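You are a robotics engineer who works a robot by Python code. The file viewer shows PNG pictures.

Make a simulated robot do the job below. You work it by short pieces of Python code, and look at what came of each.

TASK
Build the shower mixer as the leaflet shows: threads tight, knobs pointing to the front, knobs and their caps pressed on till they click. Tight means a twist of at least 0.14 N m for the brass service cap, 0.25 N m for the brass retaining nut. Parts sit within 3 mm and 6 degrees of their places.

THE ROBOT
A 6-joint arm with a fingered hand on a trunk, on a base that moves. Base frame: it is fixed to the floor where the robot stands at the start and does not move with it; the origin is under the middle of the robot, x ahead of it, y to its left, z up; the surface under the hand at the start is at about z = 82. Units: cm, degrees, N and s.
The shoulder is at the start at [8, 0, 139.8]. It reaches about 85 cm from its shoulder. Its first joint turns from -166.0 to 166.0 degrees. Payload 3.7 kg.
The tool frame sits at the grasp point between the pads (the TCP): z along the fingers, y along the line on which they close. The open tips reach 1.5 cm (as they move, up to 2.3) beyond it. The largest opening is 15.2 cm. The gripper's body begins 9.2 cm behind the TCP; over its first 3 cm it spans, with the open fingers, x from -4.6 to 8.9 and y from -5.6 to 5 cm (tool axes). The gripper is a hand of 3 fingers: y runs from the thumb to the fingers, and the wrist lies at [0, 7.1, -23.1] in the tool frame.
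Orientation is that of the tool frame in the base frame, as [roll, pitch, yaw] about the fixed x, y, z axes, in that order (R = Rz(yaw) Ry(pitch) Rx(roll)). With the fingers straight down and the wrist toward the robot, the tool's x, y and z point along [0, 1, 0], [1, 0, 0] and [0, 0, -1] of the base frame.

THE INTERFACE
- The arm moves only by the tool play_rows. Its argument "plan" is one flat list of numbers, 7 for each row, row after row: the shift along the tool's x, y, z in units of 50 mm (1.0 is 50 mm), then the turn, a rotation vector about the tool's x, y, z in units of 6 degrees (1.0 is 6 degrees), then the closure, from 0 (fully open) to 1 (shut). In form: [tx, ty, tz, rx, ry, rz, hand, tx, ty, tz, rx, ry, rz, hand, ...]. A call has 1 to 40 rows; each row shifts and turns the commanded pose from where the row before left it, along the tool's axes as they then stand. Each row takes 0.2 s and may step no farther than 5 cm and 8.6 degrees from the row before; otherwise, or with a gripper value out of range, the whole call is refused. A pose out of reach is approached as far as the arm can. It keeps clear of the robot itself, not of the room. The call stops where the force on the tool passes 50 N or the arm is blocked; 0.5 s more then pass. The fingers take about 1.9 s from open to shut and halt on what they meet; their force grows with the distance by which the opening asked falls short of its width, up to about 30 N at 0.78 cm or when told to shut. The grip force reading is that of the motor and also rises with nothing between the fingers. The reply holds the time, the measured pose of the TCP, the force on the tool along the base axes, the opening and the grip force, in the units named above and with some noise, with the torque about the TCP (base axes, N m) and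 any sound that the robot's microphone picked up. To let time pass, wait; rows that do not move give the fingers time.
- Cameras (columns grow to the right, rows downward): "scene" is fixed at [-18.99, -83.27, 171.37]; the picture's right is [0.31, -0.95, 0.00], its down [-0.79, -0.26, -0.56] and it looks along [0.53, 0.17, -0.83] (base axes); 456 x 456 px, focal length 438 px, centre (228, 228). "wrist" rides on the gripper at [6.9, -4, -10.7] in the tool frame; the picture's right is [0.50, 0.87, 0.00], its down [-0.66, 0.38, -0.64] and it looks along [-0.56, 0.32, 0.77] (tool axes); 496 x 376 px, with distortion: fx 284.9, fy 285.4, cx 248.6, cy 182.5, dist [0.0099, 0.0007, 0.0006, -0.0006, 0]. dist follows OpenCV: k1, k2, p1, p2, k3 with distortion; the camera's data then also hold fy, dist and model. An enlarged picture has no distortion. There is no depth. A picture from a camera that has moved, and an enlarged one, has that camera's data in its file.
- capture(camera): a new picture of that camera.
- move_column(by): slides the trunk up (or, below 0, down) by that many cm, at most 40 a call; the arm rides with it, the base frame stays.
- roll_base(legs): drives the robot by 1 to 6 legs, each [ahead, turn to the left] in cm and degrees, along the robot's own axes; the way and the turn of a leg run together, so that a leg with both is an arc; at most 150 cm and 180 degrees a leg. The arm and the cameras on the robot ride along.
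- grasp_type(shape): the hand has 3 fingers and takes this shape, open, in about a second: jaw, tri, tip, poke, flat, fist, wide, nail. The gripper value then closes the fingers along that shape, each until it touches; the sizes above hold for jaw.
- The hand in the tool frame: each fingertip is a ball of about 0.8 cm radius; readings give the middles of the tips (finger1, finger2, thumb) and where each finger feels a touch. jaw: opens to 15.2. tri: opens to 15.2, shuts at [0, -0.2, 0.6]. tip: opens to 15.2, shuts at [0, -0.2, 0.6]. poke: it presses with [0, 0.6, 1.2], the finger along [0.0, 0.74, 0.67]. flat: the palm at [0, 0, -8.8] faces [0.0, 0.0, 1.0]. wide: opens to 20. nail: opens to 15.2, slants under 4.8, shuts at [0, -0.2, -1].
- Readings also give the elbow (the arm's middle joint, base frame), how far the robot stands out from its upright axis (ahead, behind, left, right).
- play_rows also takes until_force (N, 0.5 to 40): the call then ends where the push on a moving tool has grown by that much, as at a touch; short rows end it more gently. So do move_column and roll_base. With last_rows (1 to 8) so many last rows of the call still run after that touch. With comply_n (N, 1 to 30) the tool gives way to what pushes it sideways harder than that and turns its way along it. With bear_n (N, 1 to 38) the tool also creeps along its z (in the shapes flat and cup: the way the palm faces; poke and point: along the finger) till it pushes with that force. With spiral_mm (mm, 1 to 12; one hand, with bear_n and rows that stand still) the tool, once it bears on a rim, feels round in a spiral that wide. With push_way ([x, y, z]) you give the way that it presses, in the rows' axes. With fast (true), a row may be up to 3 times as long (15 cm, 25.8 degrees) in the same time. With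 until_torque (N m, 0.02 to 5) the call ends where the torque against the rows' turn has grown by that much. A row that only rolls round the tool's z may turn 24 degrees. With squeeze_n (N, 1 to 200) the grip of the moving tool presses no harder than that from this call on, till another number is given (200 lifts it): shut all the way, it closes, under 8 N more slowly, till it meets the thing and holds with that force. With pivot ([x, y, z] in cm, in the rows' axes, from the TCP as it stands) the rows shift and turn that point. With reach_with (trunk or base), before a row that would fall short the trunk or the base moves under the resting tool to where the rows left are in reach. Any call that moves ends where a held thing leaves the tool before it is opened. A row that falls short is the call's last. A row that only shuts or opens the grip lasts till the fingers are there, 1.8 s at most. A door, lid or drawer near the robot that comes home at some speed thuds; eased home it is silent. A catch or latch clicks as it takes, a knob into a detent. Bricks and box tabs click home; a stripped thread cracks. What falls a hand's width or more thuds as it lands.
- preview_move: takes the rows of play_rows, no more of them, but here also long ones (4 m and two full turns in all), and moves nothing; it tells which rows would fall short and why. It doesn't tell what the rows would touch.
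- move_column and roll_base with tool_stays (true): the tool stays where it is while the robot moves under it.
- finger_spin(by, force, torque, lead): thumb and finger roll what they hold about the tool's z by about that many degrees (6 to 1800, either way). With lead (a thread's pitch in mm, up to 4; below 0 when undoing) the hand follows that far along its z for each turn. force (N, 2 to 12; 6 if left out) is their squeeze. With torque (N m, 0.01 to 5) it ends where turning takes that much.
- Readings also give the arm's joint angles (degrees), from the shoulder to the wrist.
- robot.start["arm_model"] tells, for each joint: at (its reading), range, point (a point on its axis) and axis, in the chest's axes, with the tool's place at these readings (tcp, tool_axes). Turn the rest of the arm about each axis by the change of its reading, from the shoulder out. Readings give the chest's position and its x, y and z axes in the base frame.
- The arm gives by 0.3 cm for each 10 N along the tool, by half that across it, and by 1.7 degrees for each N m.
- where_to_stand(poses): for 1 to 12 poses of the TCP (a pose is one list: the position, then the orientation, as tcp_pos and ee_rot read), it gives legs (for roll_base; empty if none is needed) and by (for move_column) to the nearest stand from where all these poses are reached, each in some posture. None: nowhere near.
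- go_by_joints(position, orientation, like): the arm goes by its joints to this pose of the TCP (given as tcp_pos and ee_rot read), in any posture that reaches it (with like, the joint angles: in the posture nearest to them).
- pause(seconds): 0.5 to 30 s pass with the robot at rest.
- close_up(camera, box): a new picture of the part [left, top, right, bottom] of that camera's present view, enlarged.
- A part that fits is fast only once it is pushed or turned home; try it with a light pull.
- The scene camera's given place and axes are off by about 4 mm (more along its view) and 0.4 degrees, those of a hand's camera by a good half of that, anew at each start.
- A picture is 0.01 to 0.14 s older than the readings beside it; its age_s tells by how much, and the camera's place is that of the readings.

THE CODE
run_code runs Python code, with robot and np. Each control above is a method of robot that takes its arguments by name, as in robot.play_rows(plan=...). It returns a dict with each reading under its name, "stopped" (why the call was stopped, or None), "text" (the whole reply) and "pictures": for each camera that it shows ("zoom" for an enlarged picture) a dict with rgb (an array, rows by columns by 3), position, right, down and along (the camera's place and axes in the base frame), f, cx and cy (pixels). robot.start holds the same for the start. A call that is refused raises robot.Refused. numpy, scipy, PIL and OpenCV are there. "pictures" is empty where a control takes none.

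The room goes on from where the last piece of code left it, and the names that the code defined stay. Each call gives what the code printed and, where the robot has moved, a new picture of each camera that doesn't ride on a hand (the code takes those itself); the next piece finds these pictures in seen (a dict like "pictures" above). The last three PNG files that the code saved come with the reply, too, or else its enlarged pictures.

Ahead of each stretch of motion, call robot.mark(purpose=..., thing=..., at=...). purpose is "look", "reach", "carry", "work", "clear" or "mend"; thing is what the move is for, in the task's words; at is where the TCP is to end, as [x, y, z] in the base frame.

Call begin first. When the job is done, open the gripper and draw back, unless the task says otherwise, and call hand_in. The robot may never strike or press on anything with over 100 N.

Request:
begin()

```text
The code runs in /workdir/runs/start0.
time: 0.0
tcp_pos: [45.62, -38.98, 104.89]
ee_rot: [-180.0, 0.0, 90.1]
force: [-1.1, -0.5, -0.5]
torque: [0.0, -0.01, -0.02]
grip_width: 15.18
grasp_force: 0.2
shape: jaw
fingertips: [[7.3, 4.25, 0.57], [-7.32, 4.28, 0.59], [0.03, -8.42, 0.62]]
joint angles: [41.0, 77.7, 0.0, 2.3, -26.7, -110.2, -43.5]
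elbow: [33.54, -22.54, 135.71]
trunk travel left (down, up): [-75.8, 8.2]
robot x, y, heading: [-0.03, 0.1, -0.1]
stands out: [58.9, 26.8, 30.4, 47.4]
chest position: [-0.04, -0.01, 139.72]
chest axes: [[1.0, 0.0, 0.0], [0.0, 1.0, 0.0001], [0.0, -0.0001, 1.0]]
at 0 s; pictures: scene
```

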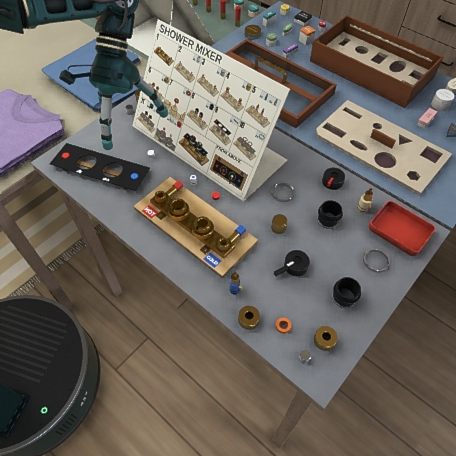

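```python
print(robot.start.keys())
print(robot.start['arm_model'])
from PIL import Image
import cv2
def save(p,name,scale=1):
    im=Image.fromarray(np.asarray(p['rgb']).astype(np.uint8))
    if scale!=1: im=im.resize((int(im.width*scale),int(im.height*scale)),Image.LANCZOS)
    im.save(name)
r=robot.close_up(camera='scene',box=[120,10,300,210])
z=r['pictures']['zoom']; print({k:v for k,v in z.items() if k!='rgb'}, z['rgb'].shape)
save(z,'a.png')
r=robot.capture(camera='wrist'); w=r['pictures']['wrist']; print({k:v for k,v in w.items() if k!='rgb'})
save(w,'b.png',2)
r=robot.capture(camera='scene'); s=r['pictures']['scene']; print({k:v for k,v in s.items() if k!='rgb'})
save(s,'c.png',2)
```

```text
dict_keys(['stopped', 'text', 'time', 'tcp_pos', 'ee_rot', 'force', 'torque', 'grip_width', 'grasp_force', 'shape', 'fingertips', 'joint angles', 'elbow', 'trunk travel left (down, up)', 'robot x, y, heading', 'stands out', 'chest position', 'chest axes', 'pictures', 'arm_model'])
{'at': [41.03, 77.68, 0.0, 2.29, -26.71, -110.15, -43.51], 'range': [[-164.0, 164.0], [-66.0, 124.0], [0.0, 0.0], [2.0, 147.0], [-164.0, 164.0], [-115.0, 55.0], [-172.0, 172.0]], 'point': [[7.99, 0.02, 9.83], [8.0, 0.02, 0.01], [15.54, -6.55, -2.18], [33.71, -22.36, -3.84], [39.48, -27.37, -8.75], [52.7, -38.88, -11.85], [48.19, -38.87, -17.21]], 'axis': [[0.0, -0.0001, -1.0], [-0.6564, -0.7544, 0.0001], [0.0, 0.0, 0.0], [-0.6564, -0.7544, 0.0001], [0.7429, -0.6464, -0.174], [-0.5274, -0.7252, 0.4427], [-0.643, 0.0, -0.7659]], 'slides': [False, False, False, False, False, False, False], 'tcp': [45.62, -38.87, -34.91], 'tool_axes': [[0.0, 1.0, 0.0], [1.0, 0.0, -0.0003], [-0.0003, 0.0, -1.0]]}
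{'position': array([-18.99, -83.27, 171.37]), 'right': array([ 0.309 , -0.9511,  0.    ]), 'down': array([-0.7868, -0.2556, -0.5618]), 'along': array([ 0.5343,  0.1736, -0.8273]), 'f': 998.8, 'cx': 269.0, 'cy': 497.0, 'age_s': 0.04} (456, 456, 3)
{'position': array([ 41.52, -31.98, 115.47]), 'right': array([0.8657, 0.5005, 0.001 ]), 'down': array([ 0.3825, -0.6627,  0.6438]), 'along': array([ 0.323 , -0.557 , -0.7652]), 'f': 284.9, 'cx': 248.6, 'cy': 182.5, 'fy': 285.4, 'dist': array([ 0.0099,  0.0007,  0.0006, -0.0006,  0.    ]), 'model': 'radial', 'age_s': 0.044}
{'position': array([-18.99, -83.27, 171.37]), 'right': array([ 0.309 , -0.9511,  0.    ]), 'down': array([-0.7868, -0.2556, -0.5618]), 'along': array([ 0.5343,  0.1736, -0.8273]), 'f': 438.1, 'cx': 228.0, 'cy': 228.0, 'age_s': 0.04}
at 0 s; pictures: a.png, b.png, c.png
```

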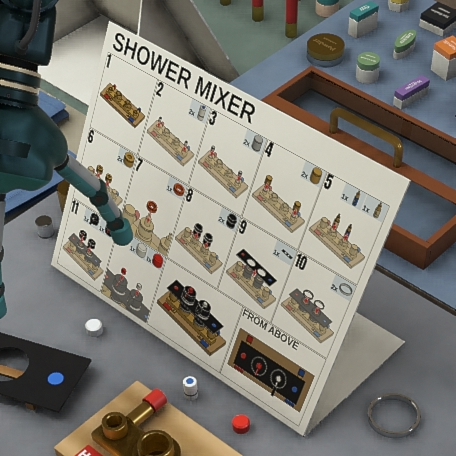

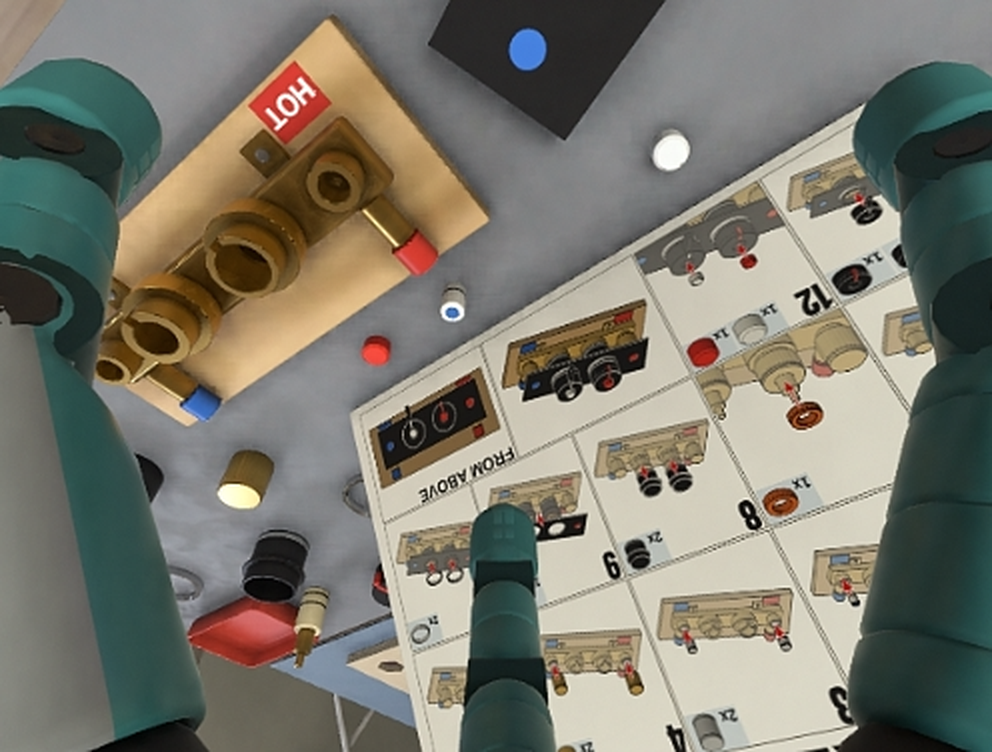

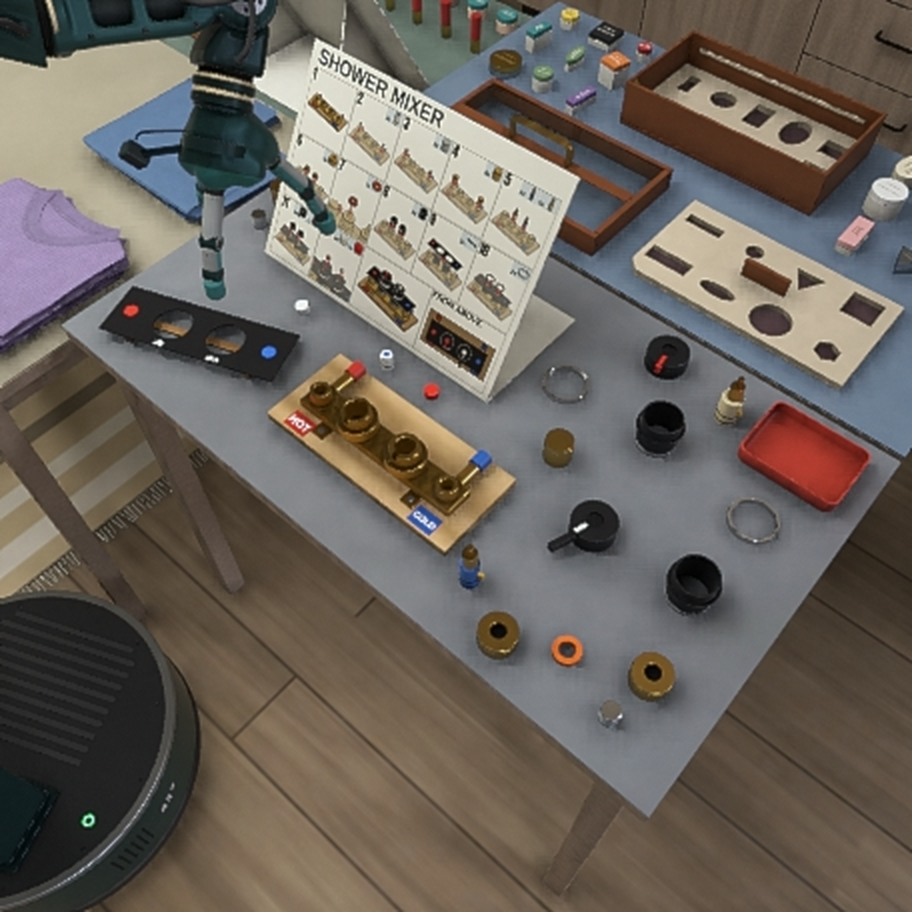

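```python
def zoom(cam,box):
    return robot.close_up(camera=cam,box=list(box))['pictures']['zoom']
def montage(pics,name,cols=2,scale=1.0):
    ims=[np.asarray(p['rgb'] if isinstance(p,dict) else p).astype(np.uint8) for p in pics]
    h=max(i.shape[0] for i in ims); w=max(i.shape[1] for i in ims)
    rows=(len(ims)+cols-1)//cols
    M=np.zeros((rows*h,cols*w,3),np.uint8)
    for k,i in enumerate(ims):
        M[(k//cols)*h:(k//cols)*h+i.shape[0],(k%cols)*w:(k%cols)*w+i.shape[1]]=i
    im=Image.fromarray(M)
    if scale!=1: im=im.resize((int(im.width*scale),int(im.height*scale)),Image.LANCZOS)
    im.save(name)
def zc(x,y,s=60,cam='scene'):
    return zoom(cam,[x-s/2,y-s/2,x+s/2,y+s/2])
save(zc(187,65,76),'a.png',2.2)
save(zc(247,105,76),'b.png',2.2)
save(zc(168,115,76),'c.png',2.2)
```

```text
at 0 s; pictures: a.png, b.png, c.png
```

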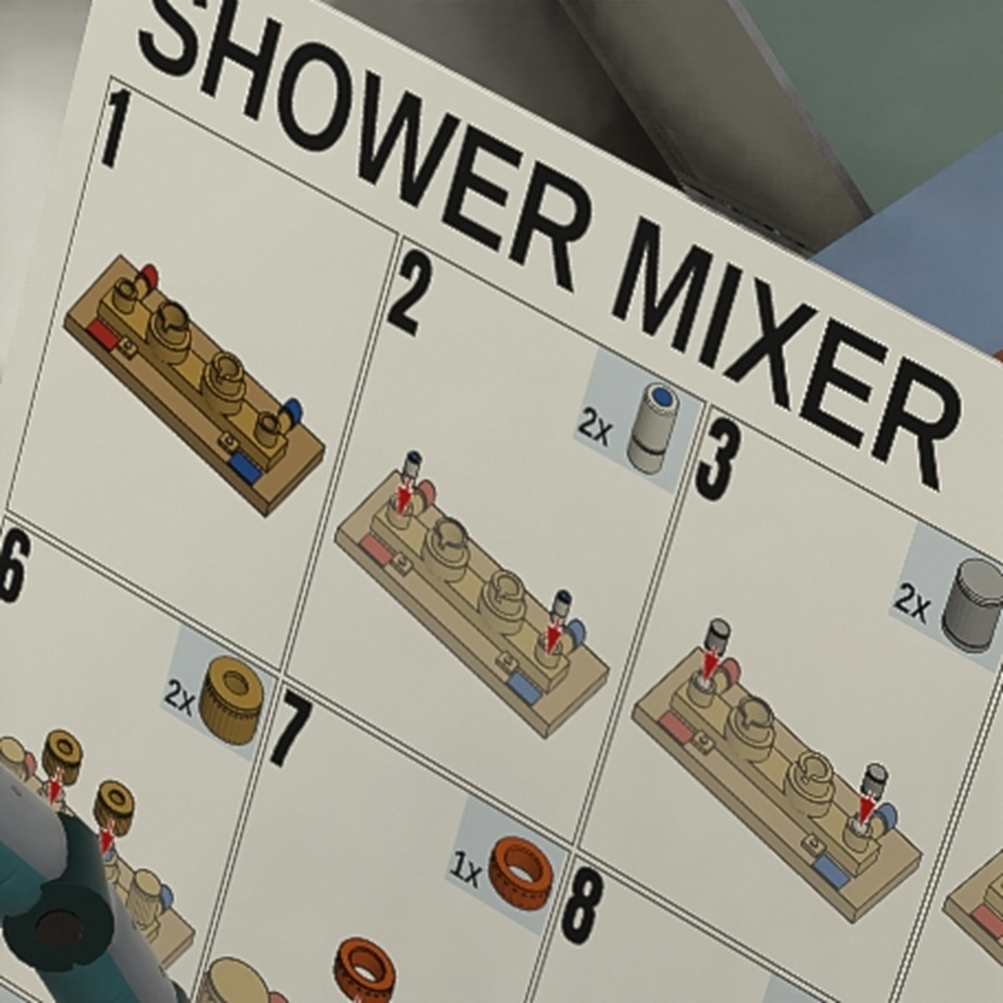

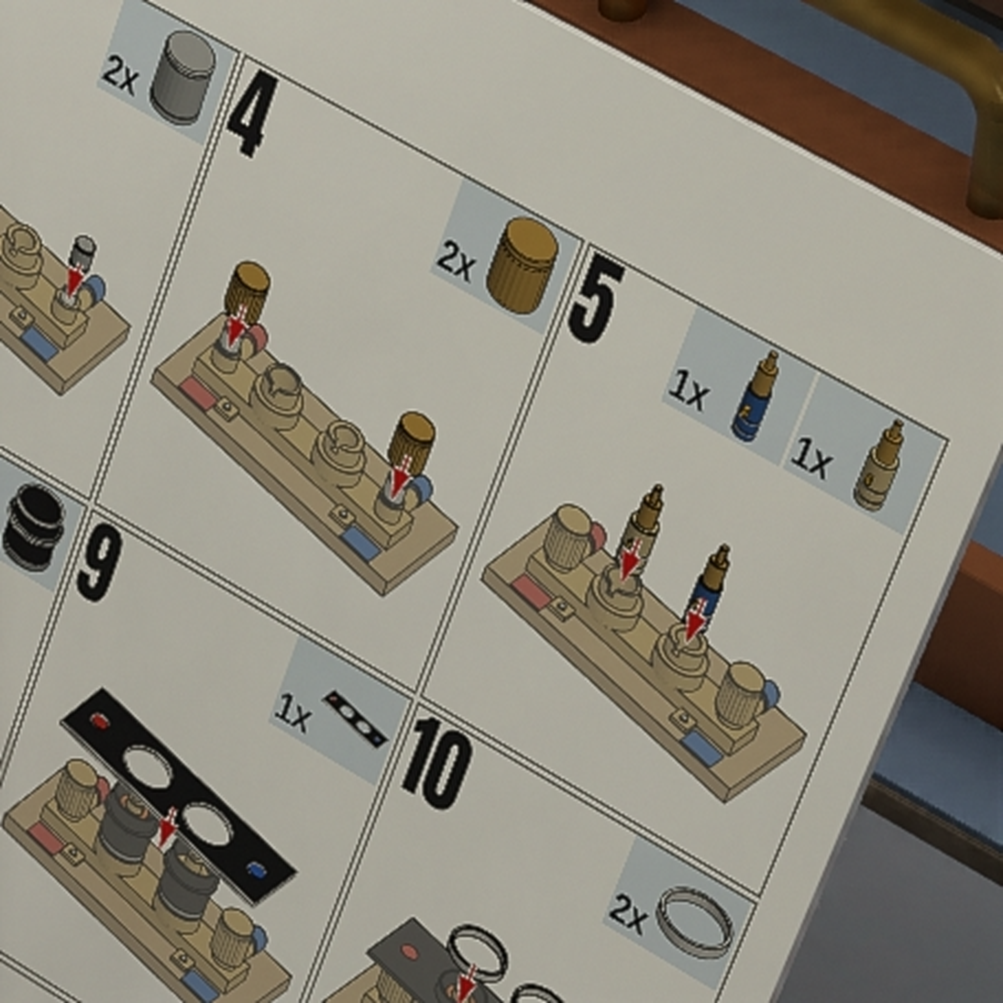

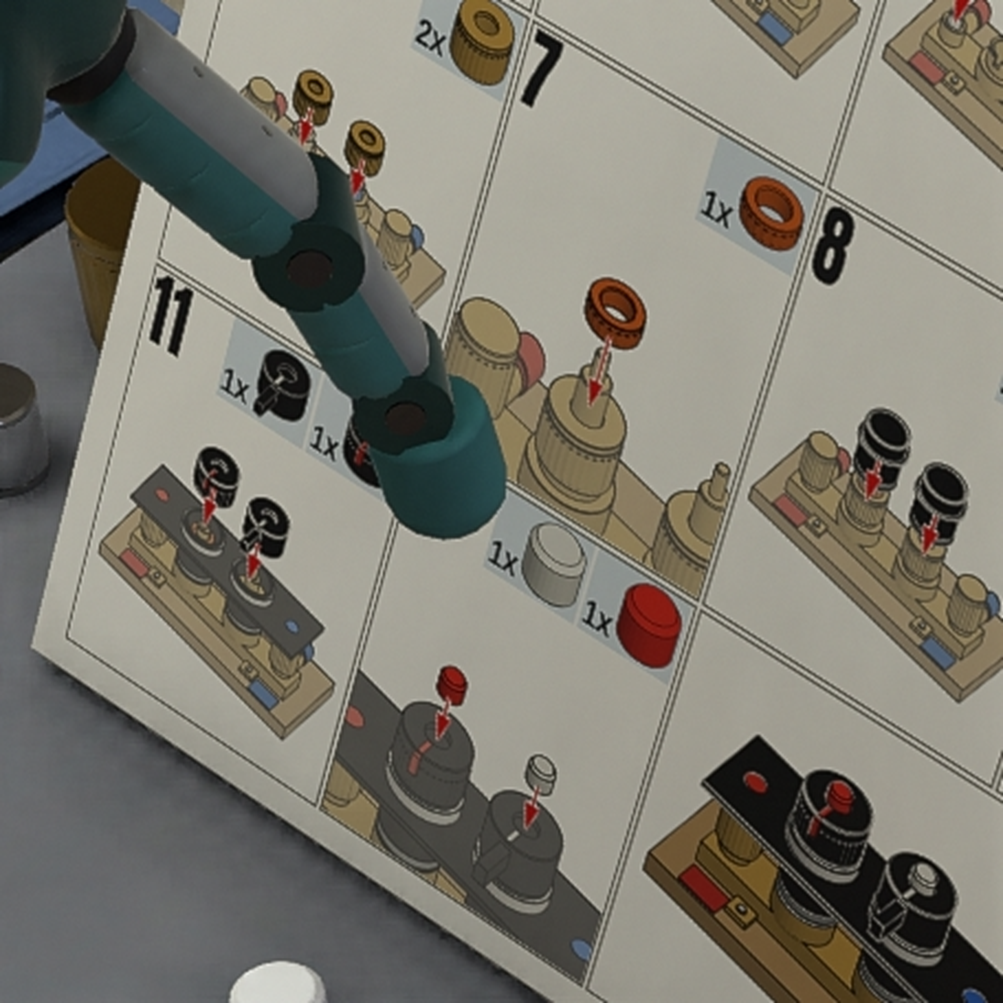

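```python
save(zc(225,160,76),'a.png',2.2)
save(zc(190,205,80),'b.png',2.2)
save(zc(222,238,80),'c.png',2.2)
```

```text
at 0 s; pictures: a.png, b.png, c.png
```

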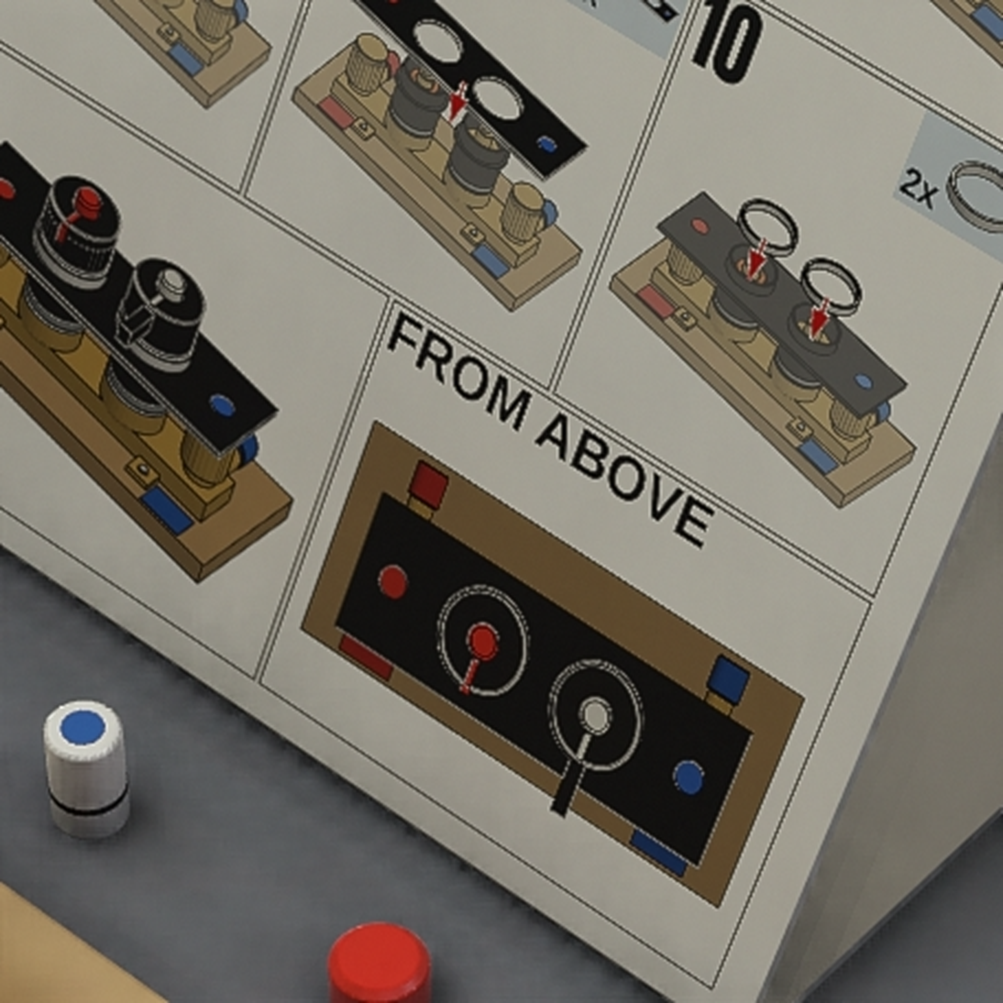

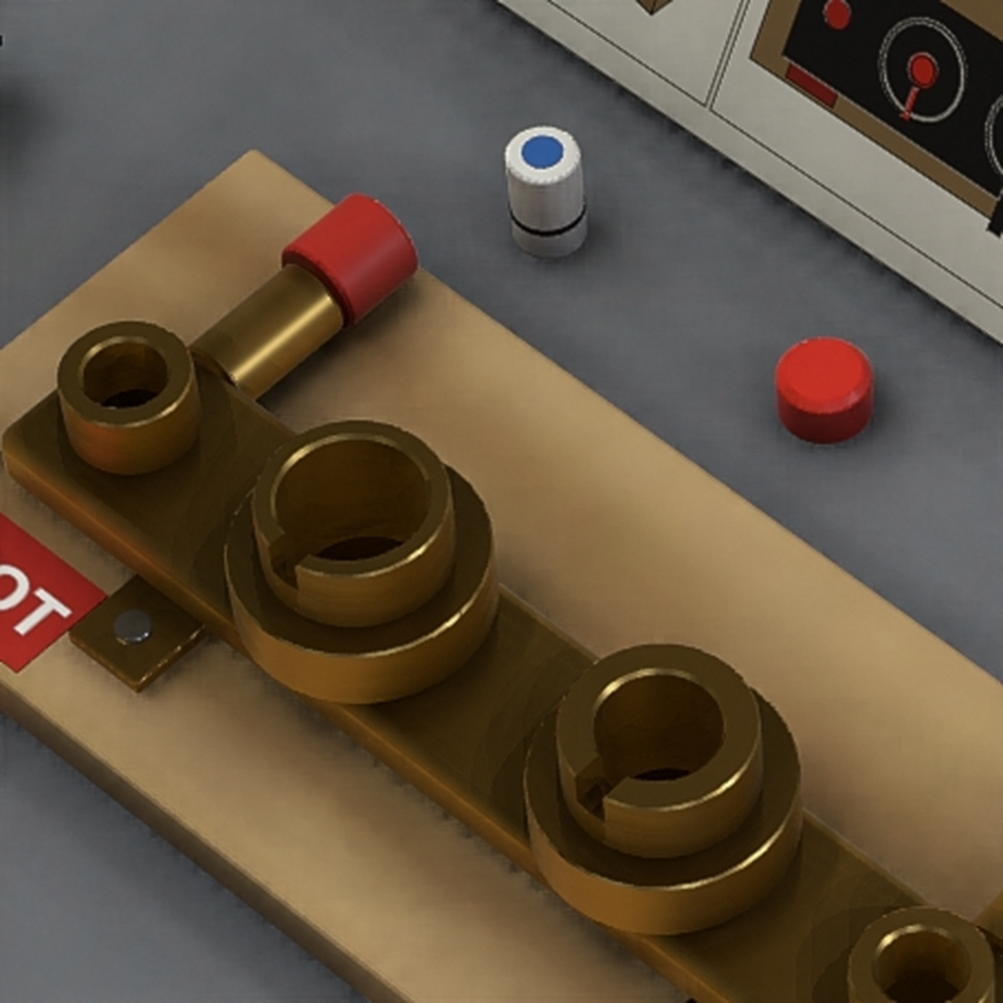

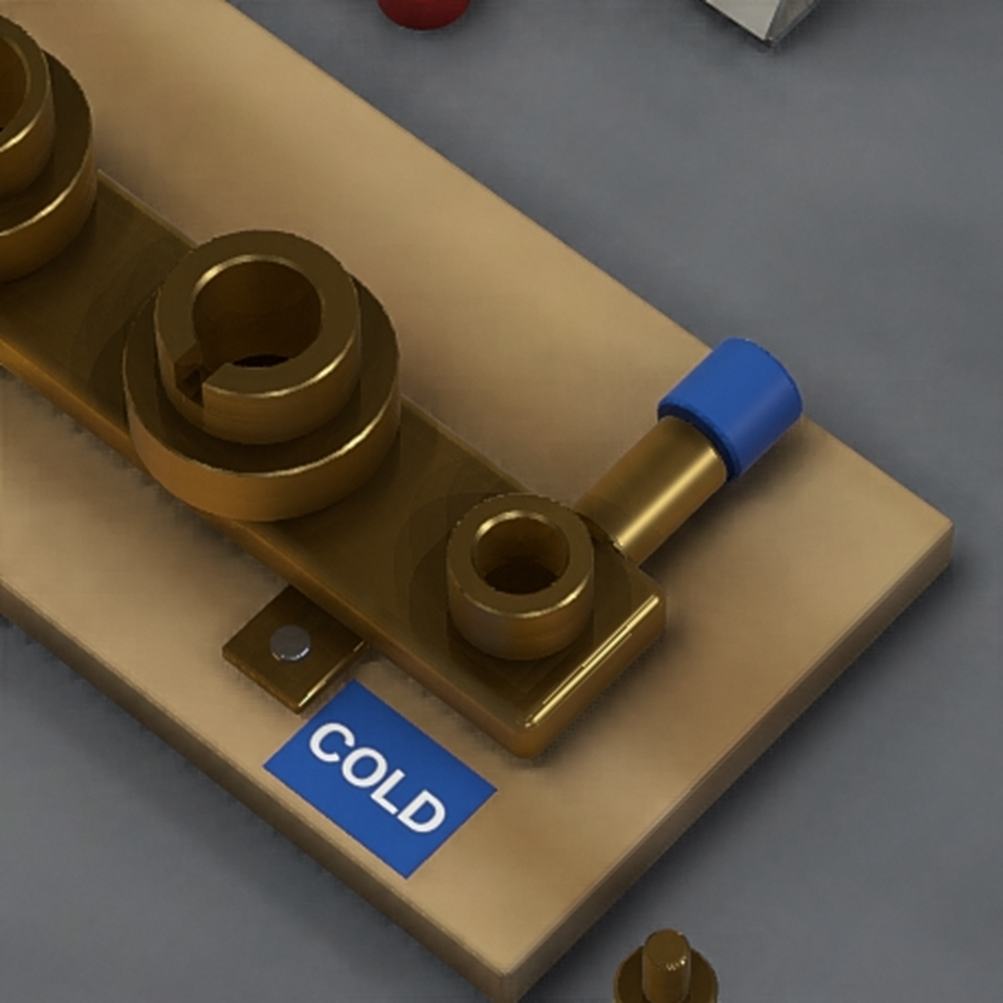

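```python
save(zc(320,205,120),'a.png',2.2)
save(zc(287,315,120),'b.png',2.2)
save(zc(105,140,130),'c.png',2.2)
```

```text
at 0 s; pictures: a.png, b.png, c.png
```

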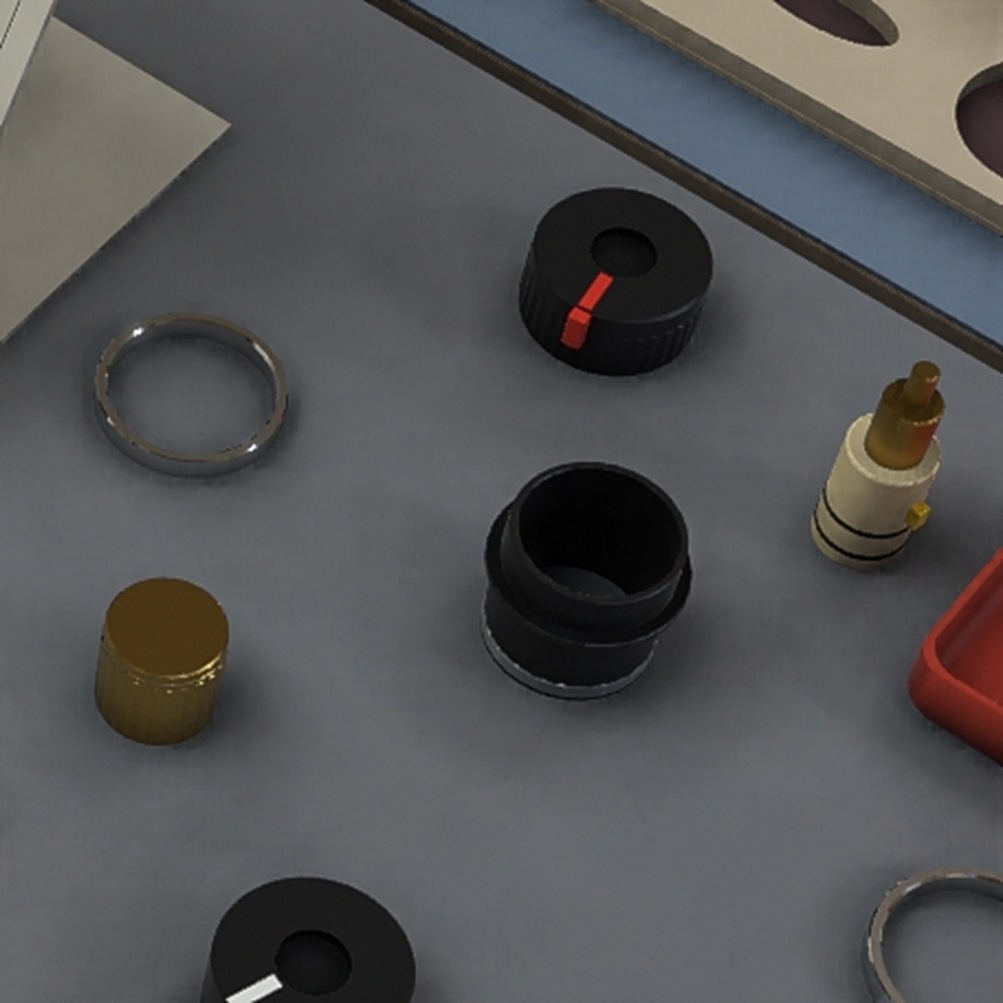

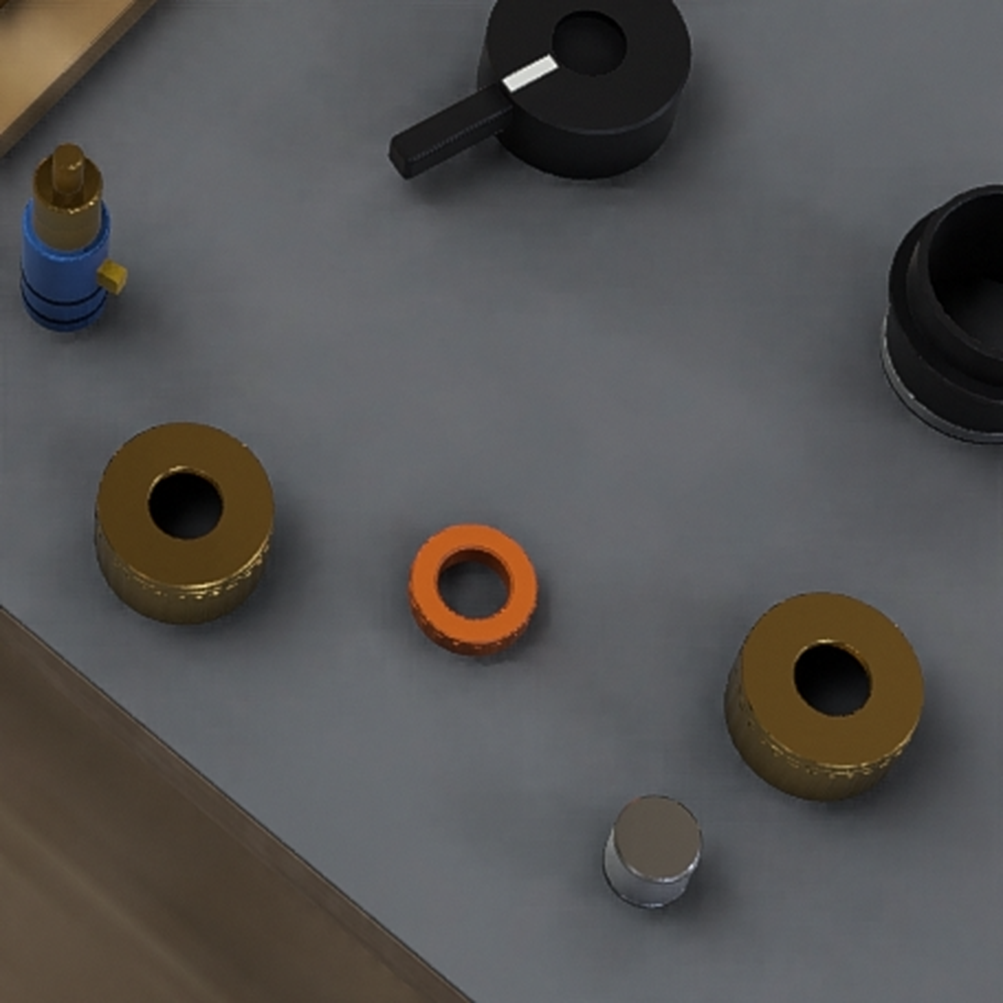

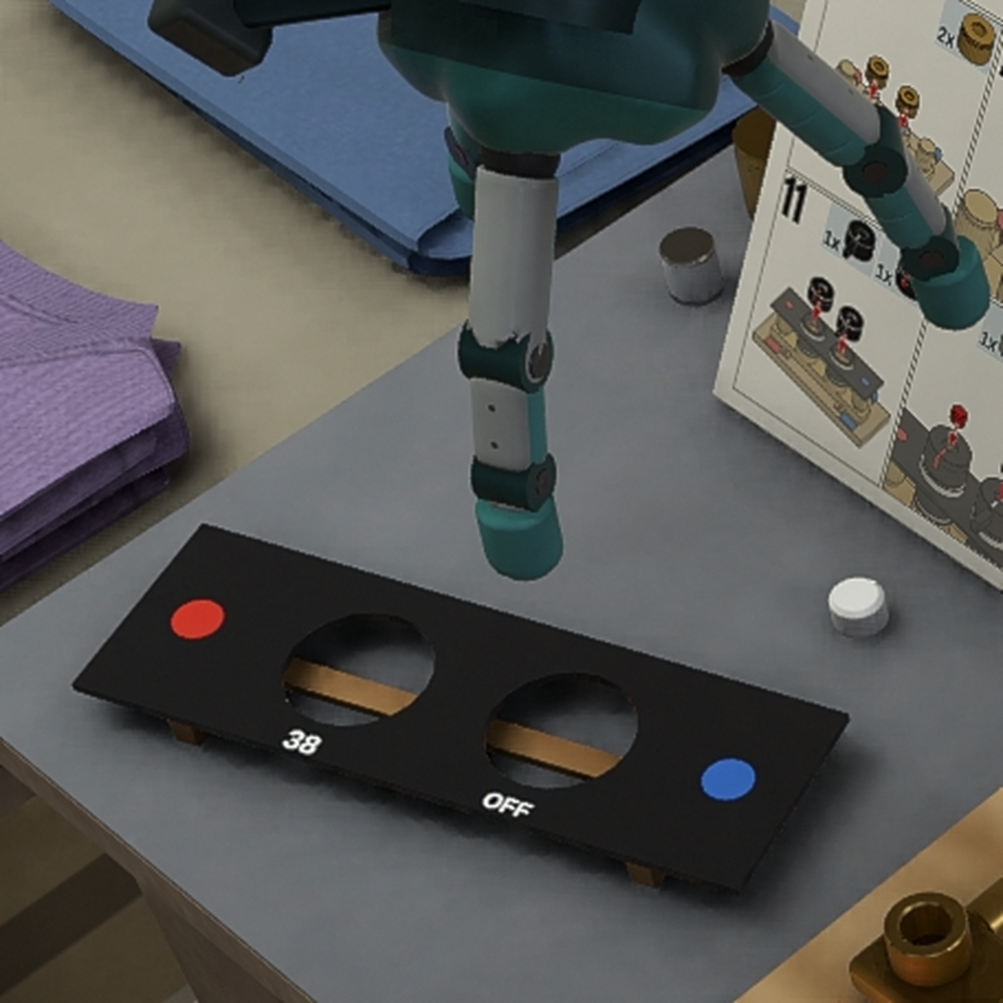

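```python
import time
from scipy.spatial.transform import Rotation as Rot
S0=s
def ray(p,u,v):
    fx=p['f']; fy=p.get('fy',fx)
    x=(u-p['cx'])/fx; y=(v-p['cy'])/fy
    if 'dist' in p and p['dist'] is not None:
        pt=cv2.undistortPoints(np.array([[[u,v]]],float),np.array([[fx,0,p['cx']],[0,fy,p['cy']],[0,0,1]]),np.array(p['dist'],float))
        x,y=pt[0,0]
    d=np.array(p['along'])+x*np.array(p['right'])+y*np.array(p['down'])
    return np.array(p['position'],float),d/np.linalg.norm(d)
def onz(p,u,v,z):
    o,d=ray(p,u,v); t=(z-o[2])/d[2]; return o+t*d
def proj(p,X):
    X=np.atleast_2d(np.array(X,float))-np.array(p['position'])
    x=X@np.array(p['right']); y=X@np.array(p['down']); zz=X@np.array(p['along'])
    x=x/zz; y=y/zz
    if 'dist' in p and p['dist'] is not None:
        k1,k2,p1,p2,k3=p['dist']; r2=x*x+y*y; rad=1+k1*r2+k2*r2*r2+k3*r2**3
        x,y=x*rad+2*p1*x*y+p2*(r2+2*x*x), y*rad+p1*(r2+2*y*y)+2*p2*x*y
    return np.stack([p['f']*x+p['cx'],p.get('fy',p['f'])*y+p['cy']],1)
def tri(obs):
    A=np.zeros((3,3)); b=np.zeros(3)
    rs=[ray(*o) for o in obs]
    for o,d in rs:
        M=np.eye(3)-np.outer(d,d); A+=M; b+=M@o
    X=np.linalg.solve(A,b)
    return X,[float(np.linalg.norm(np.cross(X-o,d))) for o,d in rs]
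np.set_printoptions(precision=2,suppress=True)
for n,(u,v,h) in dict(valve=(193.5,181.5,0),white=(151,153.5,0),red=(216,196.5,0),filt1=(130,110.5,0),filt2=(305,358.5,0),cap1=(279,227,0),blue=(235,290,0),cream=(364,208,0),nut1=(249,320,0),nut2=(325,341,0),orange=(283.5,326,0),sl1=(329,219,0),sl2=(345,297,0),ring1=(283,192.5,0),ring2=(376.5,261,0),knobR=(333,181,0),knobW=(296,266,0),plate=(100,167,2),hot=(160.5,195,7),L=(179,205,8),R=(202.5,225,8),cold=(224,243,7),tabA=(32,163,0),tabB=(324,408,0),tabC=(455,226,0),leafL=(132,127,0),leafR=(244,200,0),leafBackR=(287,160,0)).items():
    print(n,onz(S0,u,v,82+h))
save(zc(150,75,130),'a.png',2.2)
save(zc(300,130,130),'b.png',2.2)
save(zc(395,240,120),'c.png',2.2)
```

```text
valve [ 50.1  -51.18  82.  ]
white [ 55.97 -36.34  82.  ]
red [ 47.15 -58.51  82.  ]
filt1 [ 70.32 -23.18  82.  ]
filt2 [ 12.84 -89.53  82.  ]
cap1 [ 42.9 -76.4  82. ]
blue [ 23.18 -71.22  82.  ]
cream [ 55.27 -95.53  82.  ]
nut1 [ 17.3  -76.24  82.  ]
nut2 [ 17.76 -92.73  82.  ]
orange [ 18.28 -83.65  82.  ]
sl1 [ 49.12 -87.7   82.  ]
sl2 [ 29.11 -95.05  82.  ]
ring1 [ 53.81 -74.71  82.  ]
ring2 [  40.59 -100.54   82.  ]
knobR [ 61.73 -86.41  82.  ]
knobW [ 33.45 -82.88  82.  ]
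plate [ 45.58 -26.46  84.  ]
hot [ 38.3  -47.66  89.  ]
L [ 36.19 -53.35  90.  ]
R [ 32.56 -60.47  90.  ]
cold [ 30.1  -66.38  89.  ]
tabA [42.61 -6.74 82.  ]
tabB [  4.55 -95.08  82.  ]
tabC [  56.65 -117.73   82.  ]
leafL [ 64.  -26.8  82. ]
leafR [ 48.3  -65.74  82.  ]
leafBackR [ 65.3  -72.98  82.  ]
at 0 s; pictures: a.png, b.png, c.png
```

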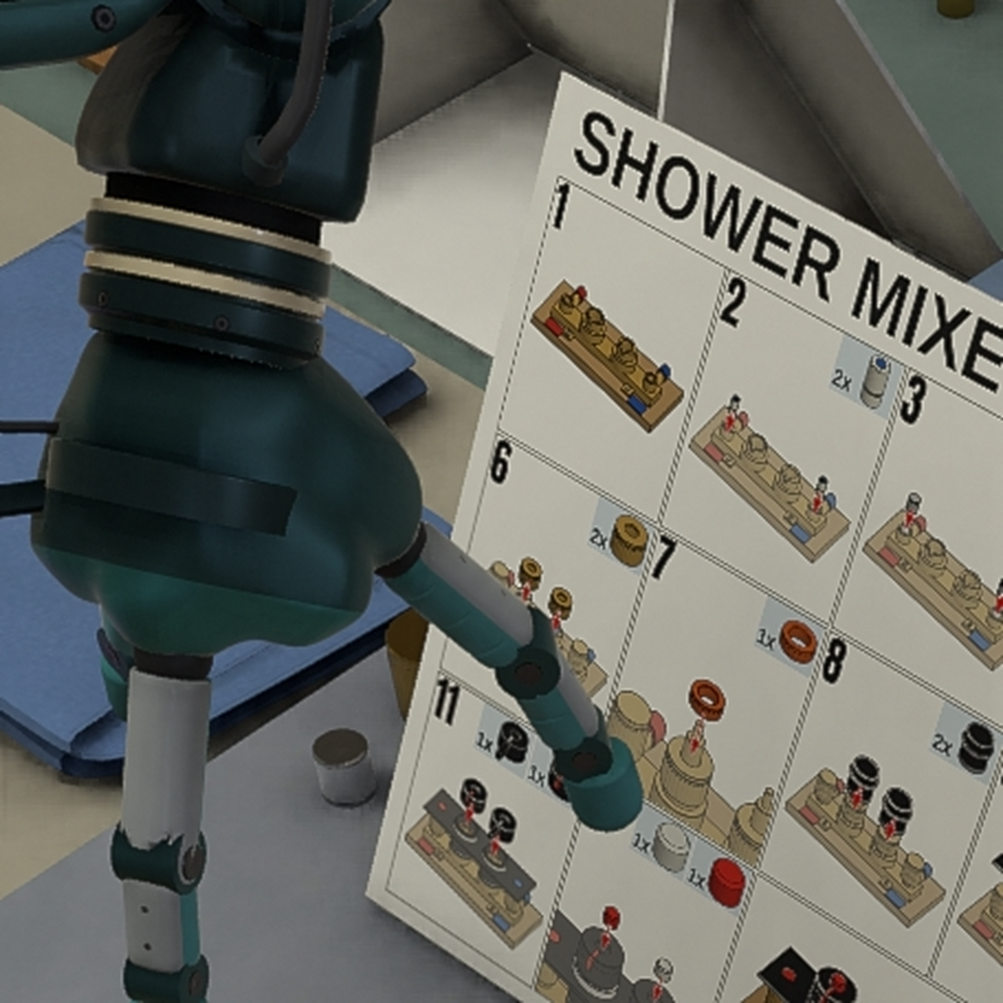

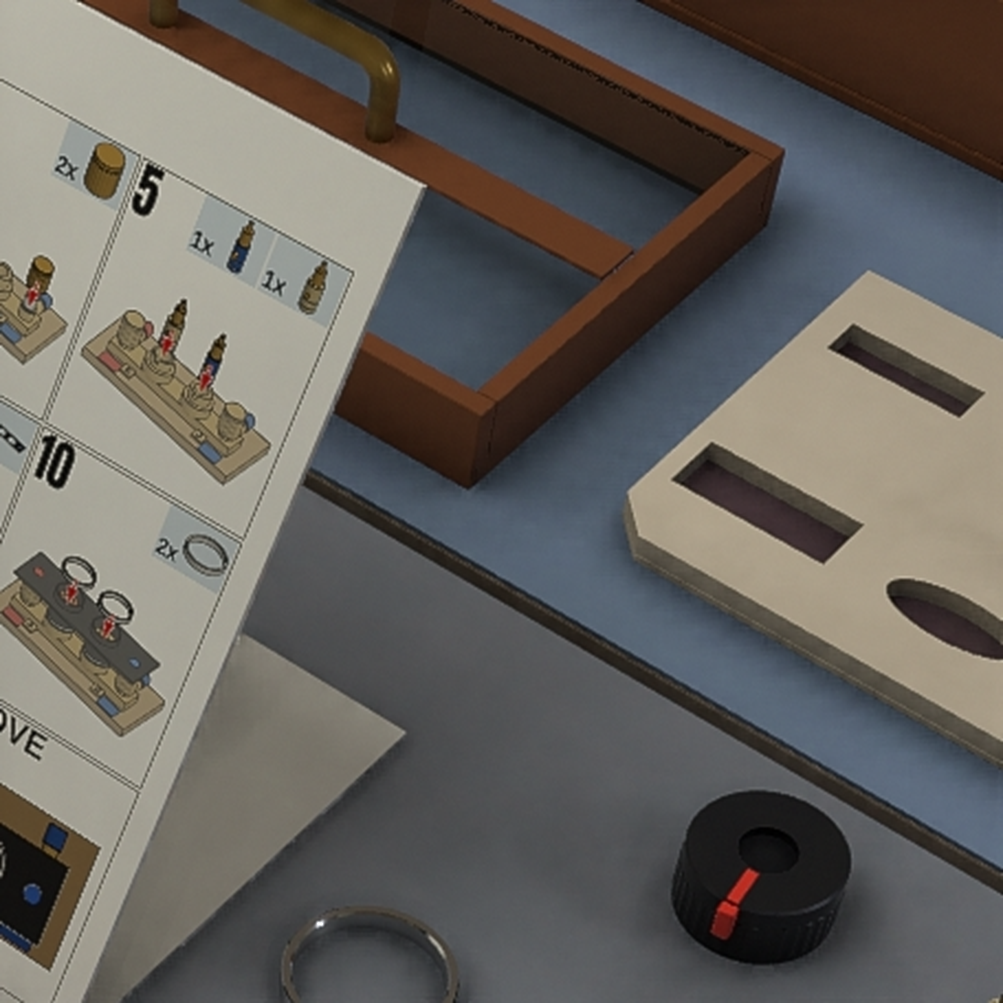

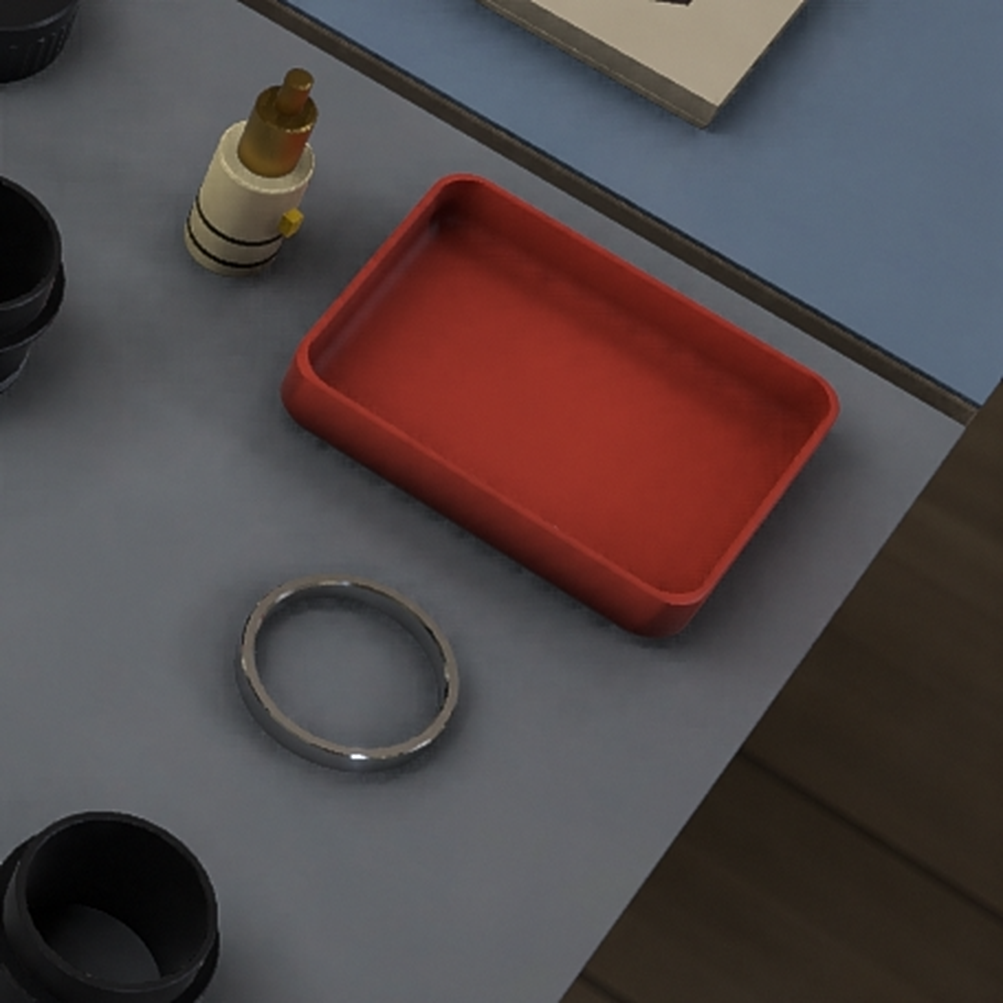

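```python
save(zoom('scene',[0,156,300,456]),'a.png',2)
W0=w
save(zoom('wrist',[40,0,260,220]),'b.png',2)
AM=robot.start['arm_model']
q0=np.radians(AM['at']); PT=np.array(AM['point']); AX=np.array(AM['axis']); RNG=np.radians(AM['range'])
T0=np.eye(4); T0[:3,:3]=np.array(AM['tool_axes']).T; T0[:3,3]=AM['tcp']
JI=[0,1,3,4,5,6]
def fk(q,full=False):
    T=np.eye(4); pts=[];axs=[]
    for i in JI:
        pts.append(T[:3,:3]@PT[i]+T[:3,3]); axs.append(T[:3,:3]@AX[i])
        R=Rot.from_rotvec(AX[i]/np.linalg.norm(AX[i])*(q[i]-q0[i])).as_matrix()
        M=np.eye(4); M[:3,:3]=R; M[:3,3]=PT[i]-R@PT[i]
        T=T@M
    T=T@T0
    return (T,np.array(pts),np.array(axs)) if full else T
for i in JI: print(i,PT[i],AX[i])
print(fk(np.zeros(7),True))
```

```text
0 [7.99 0.02 9.83] [ 0. -0. -1.]
1 [8.   0.02 0.01] [-0.66 -0.75  0.  ]
3 [ 33.71 -22.36  -3.84] [-0.66 -0.75  0.  ]
4 [ 39.48 -27.37  -8.75] [ 0.74 -0.65 -0.17]
5 [ 52.7  -38.88 -11.85] [-0.53 -0.73  0.44]
6 [ 48.19 -38.87 -17.21] [-0.64  0.   -0.77]
(array([[ -0.  ,   0.77,   0.64,  17.4 ],
       [  1.  ,   0.  ,  -0.  ,   0.01],
       [ -0.  ,   0.64,  -0.77, -82.5 ],
       [  0.  ,   0.  ,   0.  ,   1.  ]]), array([[  7.99,   0.02,   9.83],
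       [  8.  ,   0.03,   0.01],
       [ 11.51,   0.02, -34.11],
       [  8.  ,   0.02, -42.49],
       [  8.  ,   0.02, -60.29],
       [  7.99,   0.02, -67.3 ]]), array([[ 0., -0., -1.],
       [ 0., -1.,  0.],
       [ 0., -1.,  0.],
       [ 0., -0., -1.],
       [ 0., -1.,  0.],
       [ 0., -0., -1.]]))
at 0 s; pictures: a.png, b.png
```

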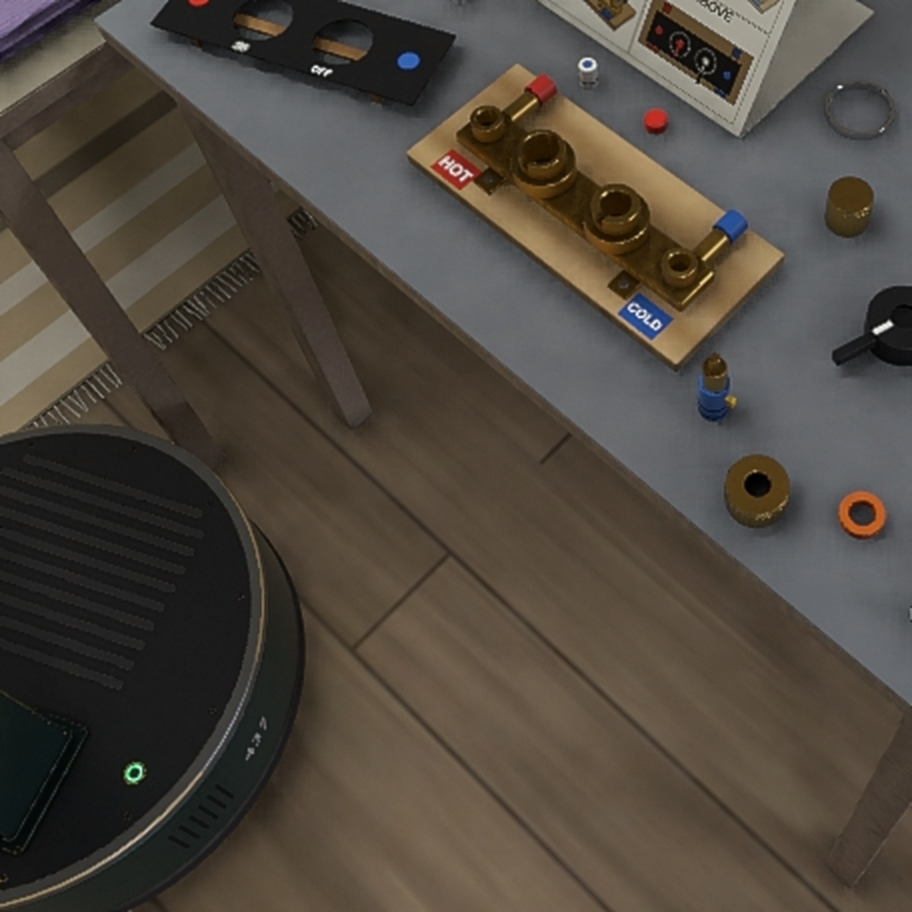

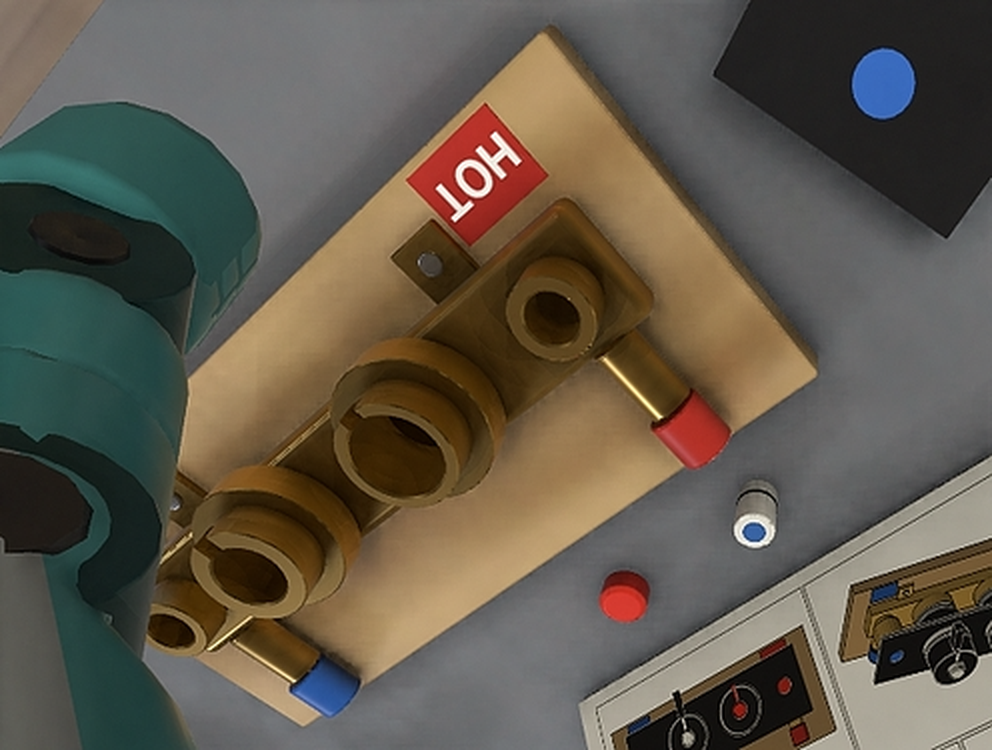

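```python
def mosaic(cam,box,k=6,n=1):
    # stitched k-times picture of a box, as a pinhole picture
    Wd,Hd=(456,456) if cam=='scene' else (496,376)
    tw,th=Wd/k,Hd/k
    l,t,r_,b=box
    nx=int(np.ceil((r_-l)/(tw-4))); ny=int(np.ceil((b-t)/(th-4)))
    tiles=[]
    for j in range(ny):
        for i in range(nx):
            x0=min(max(l+i*(tw-4),0),Wd-tw); y0=min(max(t+j*(th-4),0),Hd-th)
            for _ in range(n): tiles.append(zoom(cam,[x0,y0,x0+tw,y0+th]))
    f=tiles[0]['f']
    xs=[(-p['cx']/p['f'],(p['rgb'].shape[1]-1-p['cx'])/p['f']) for p in tiles]; ys=[(-p['cy']/p['f'],(p['rgb'].shape[0]-1-p['cy'])/p['f']) for p in tiles]
    x0=min(a for a,b in xs); x1=max(b for a,b in xs); y0=min(a for a,b in ys); y1=max(b for a,b in ys)
    cx=-x0*f; cy=-y0*f; Wm=int((x1-x0)*f)+1; Hm=int((y1-y0)*f)+1
    acc=np.zeros((Hm,Wm,3),np.float32); wt=np.zeros((Hm,Wm),np.float32)
    for p in tiles:
        sc=f/p['f']; M=np.array([[sc,0,cx-sc*p['cx']],[0,sc,cy-sc*p['cy']]])
        h,w_=p['rgb'].shape[:2]
        m=np.minimum.outer(np.minimum(np.arange(h)+.2,h-.8-np.arange(h)),np.minimum(np.arange(w_)+.2,w_-.8-np.arange(w_))).clip(0,12).astype(np.float32)
        acc+=cv2.warpAffine(p['rgb'].astype(np.float32)*m[...,None],M,(Wm,Hm)); wt+=cv2.warpAffine(m,M,(Wm,Hm))
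    out=dict(rgb=(acc/np.maximum(wt,1e-6)[...,None]).clip(0,255).astype(np.uint8),f=f,cx=cx,cy=cy)
    for key in ['position','right','down','along']: out[key]=np.mean([p[key] for p in tiles],0)
    out['cam']=cam
    return out
t0=time.time()
z1=zoom('wrist',[100,50,100+496/6,50+376/6]); z2=zoom('wrist',[100,50,100+496/6,50+376/6])
print({k:v for k,v in z1.items() if k!='rgb'},z1['rgb'].shape); print({k:v for k,v in z2.items() if k!='rgb'}); print(time.time()-t0)
SM0=mosaic('scene',[30,60,440,400]); print(time.time()-t0, SM0['rgb'].shape,SM0['f'],SM0['cx'],SM0['cy'])
WM0=mosaic('wrist',[0,0,496,376],k=4); print(time.time()-t0, WM0['rgb'].shape,WM0['f'],WM0['cx'],WM0['cy'])
def crop(p,box,scale=1):
    l,t,r_,b=[int(round(x)) for x in box]
    H,Wd=p['rgb'].shape[:2]
    M=np.array([[scale,0,-l*scale+(scale-1)/2],[0,scale,-t*scale+(scale-1)/2]],float)
    q=dict(p); q['rgb']=cv2.warpAffine(p['rgb'],M,(int((r_-l)*scale),int((b-t)*scale)),flags=cv2.INTER_CUBIC)
    q['f']=p['f']*scale; q['cx']=p['cx']*scale+M[0,2]; q['cy']=p['cy']*scale+M[1,2]
    if 'fy' in p: q['fy']=p['fy']*scale
    return q
def around(p,X,half_cm,size=900):
    uv=proj(p,X)[0]; d=(np.array(X)-p['position'])@p['along']; h=half_cm*p['f']/d
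    return crop(p,[uv[0]-h,uv[1]-h,uv[0]+h,uv[1]+h],size/(2*h))
A1=around(SM0,[38,-54,85],18,1000); A2=around(WM0,[40,-51,85],15,1000)
save(A1,'a.png'); save(A2,'b.png')
```

```text
{'position': array([ 41.52, -31.98, 115.47]), 'right': array([0.87, 0.5 , 0.  ]), 'down': array([ 0.38, -0.66,  0.64]), 'along': array([ 0.32, -0.56, -0.77]), 'f': 1708.1, 'cx': 888.6, 'cy': 791.6, 'age_s': 0.044} (375, 496, 3)
{'position': array([ 41.52, -31.98, 115.47]), 'right': array([0.87, 0.5 , 0.  ]), 'down': array([ 0.38, -0.66,  0.64]), 'along': array([ 0.32, -0.56, -0.77]), 'f': 1708.1, 'cx': 888.6, 'cy': 791.6, 'age_s': 0.044}
1.2888789176940918
28.013984203338623 (2184, 2556, 3) 2628.4 1188.0 1008.0000000000001
51.435847759246826 (1499, 1978, 3) 1142.2 990.5 728.7656441717792
at 0 s; pictures: a.png, b.png
```

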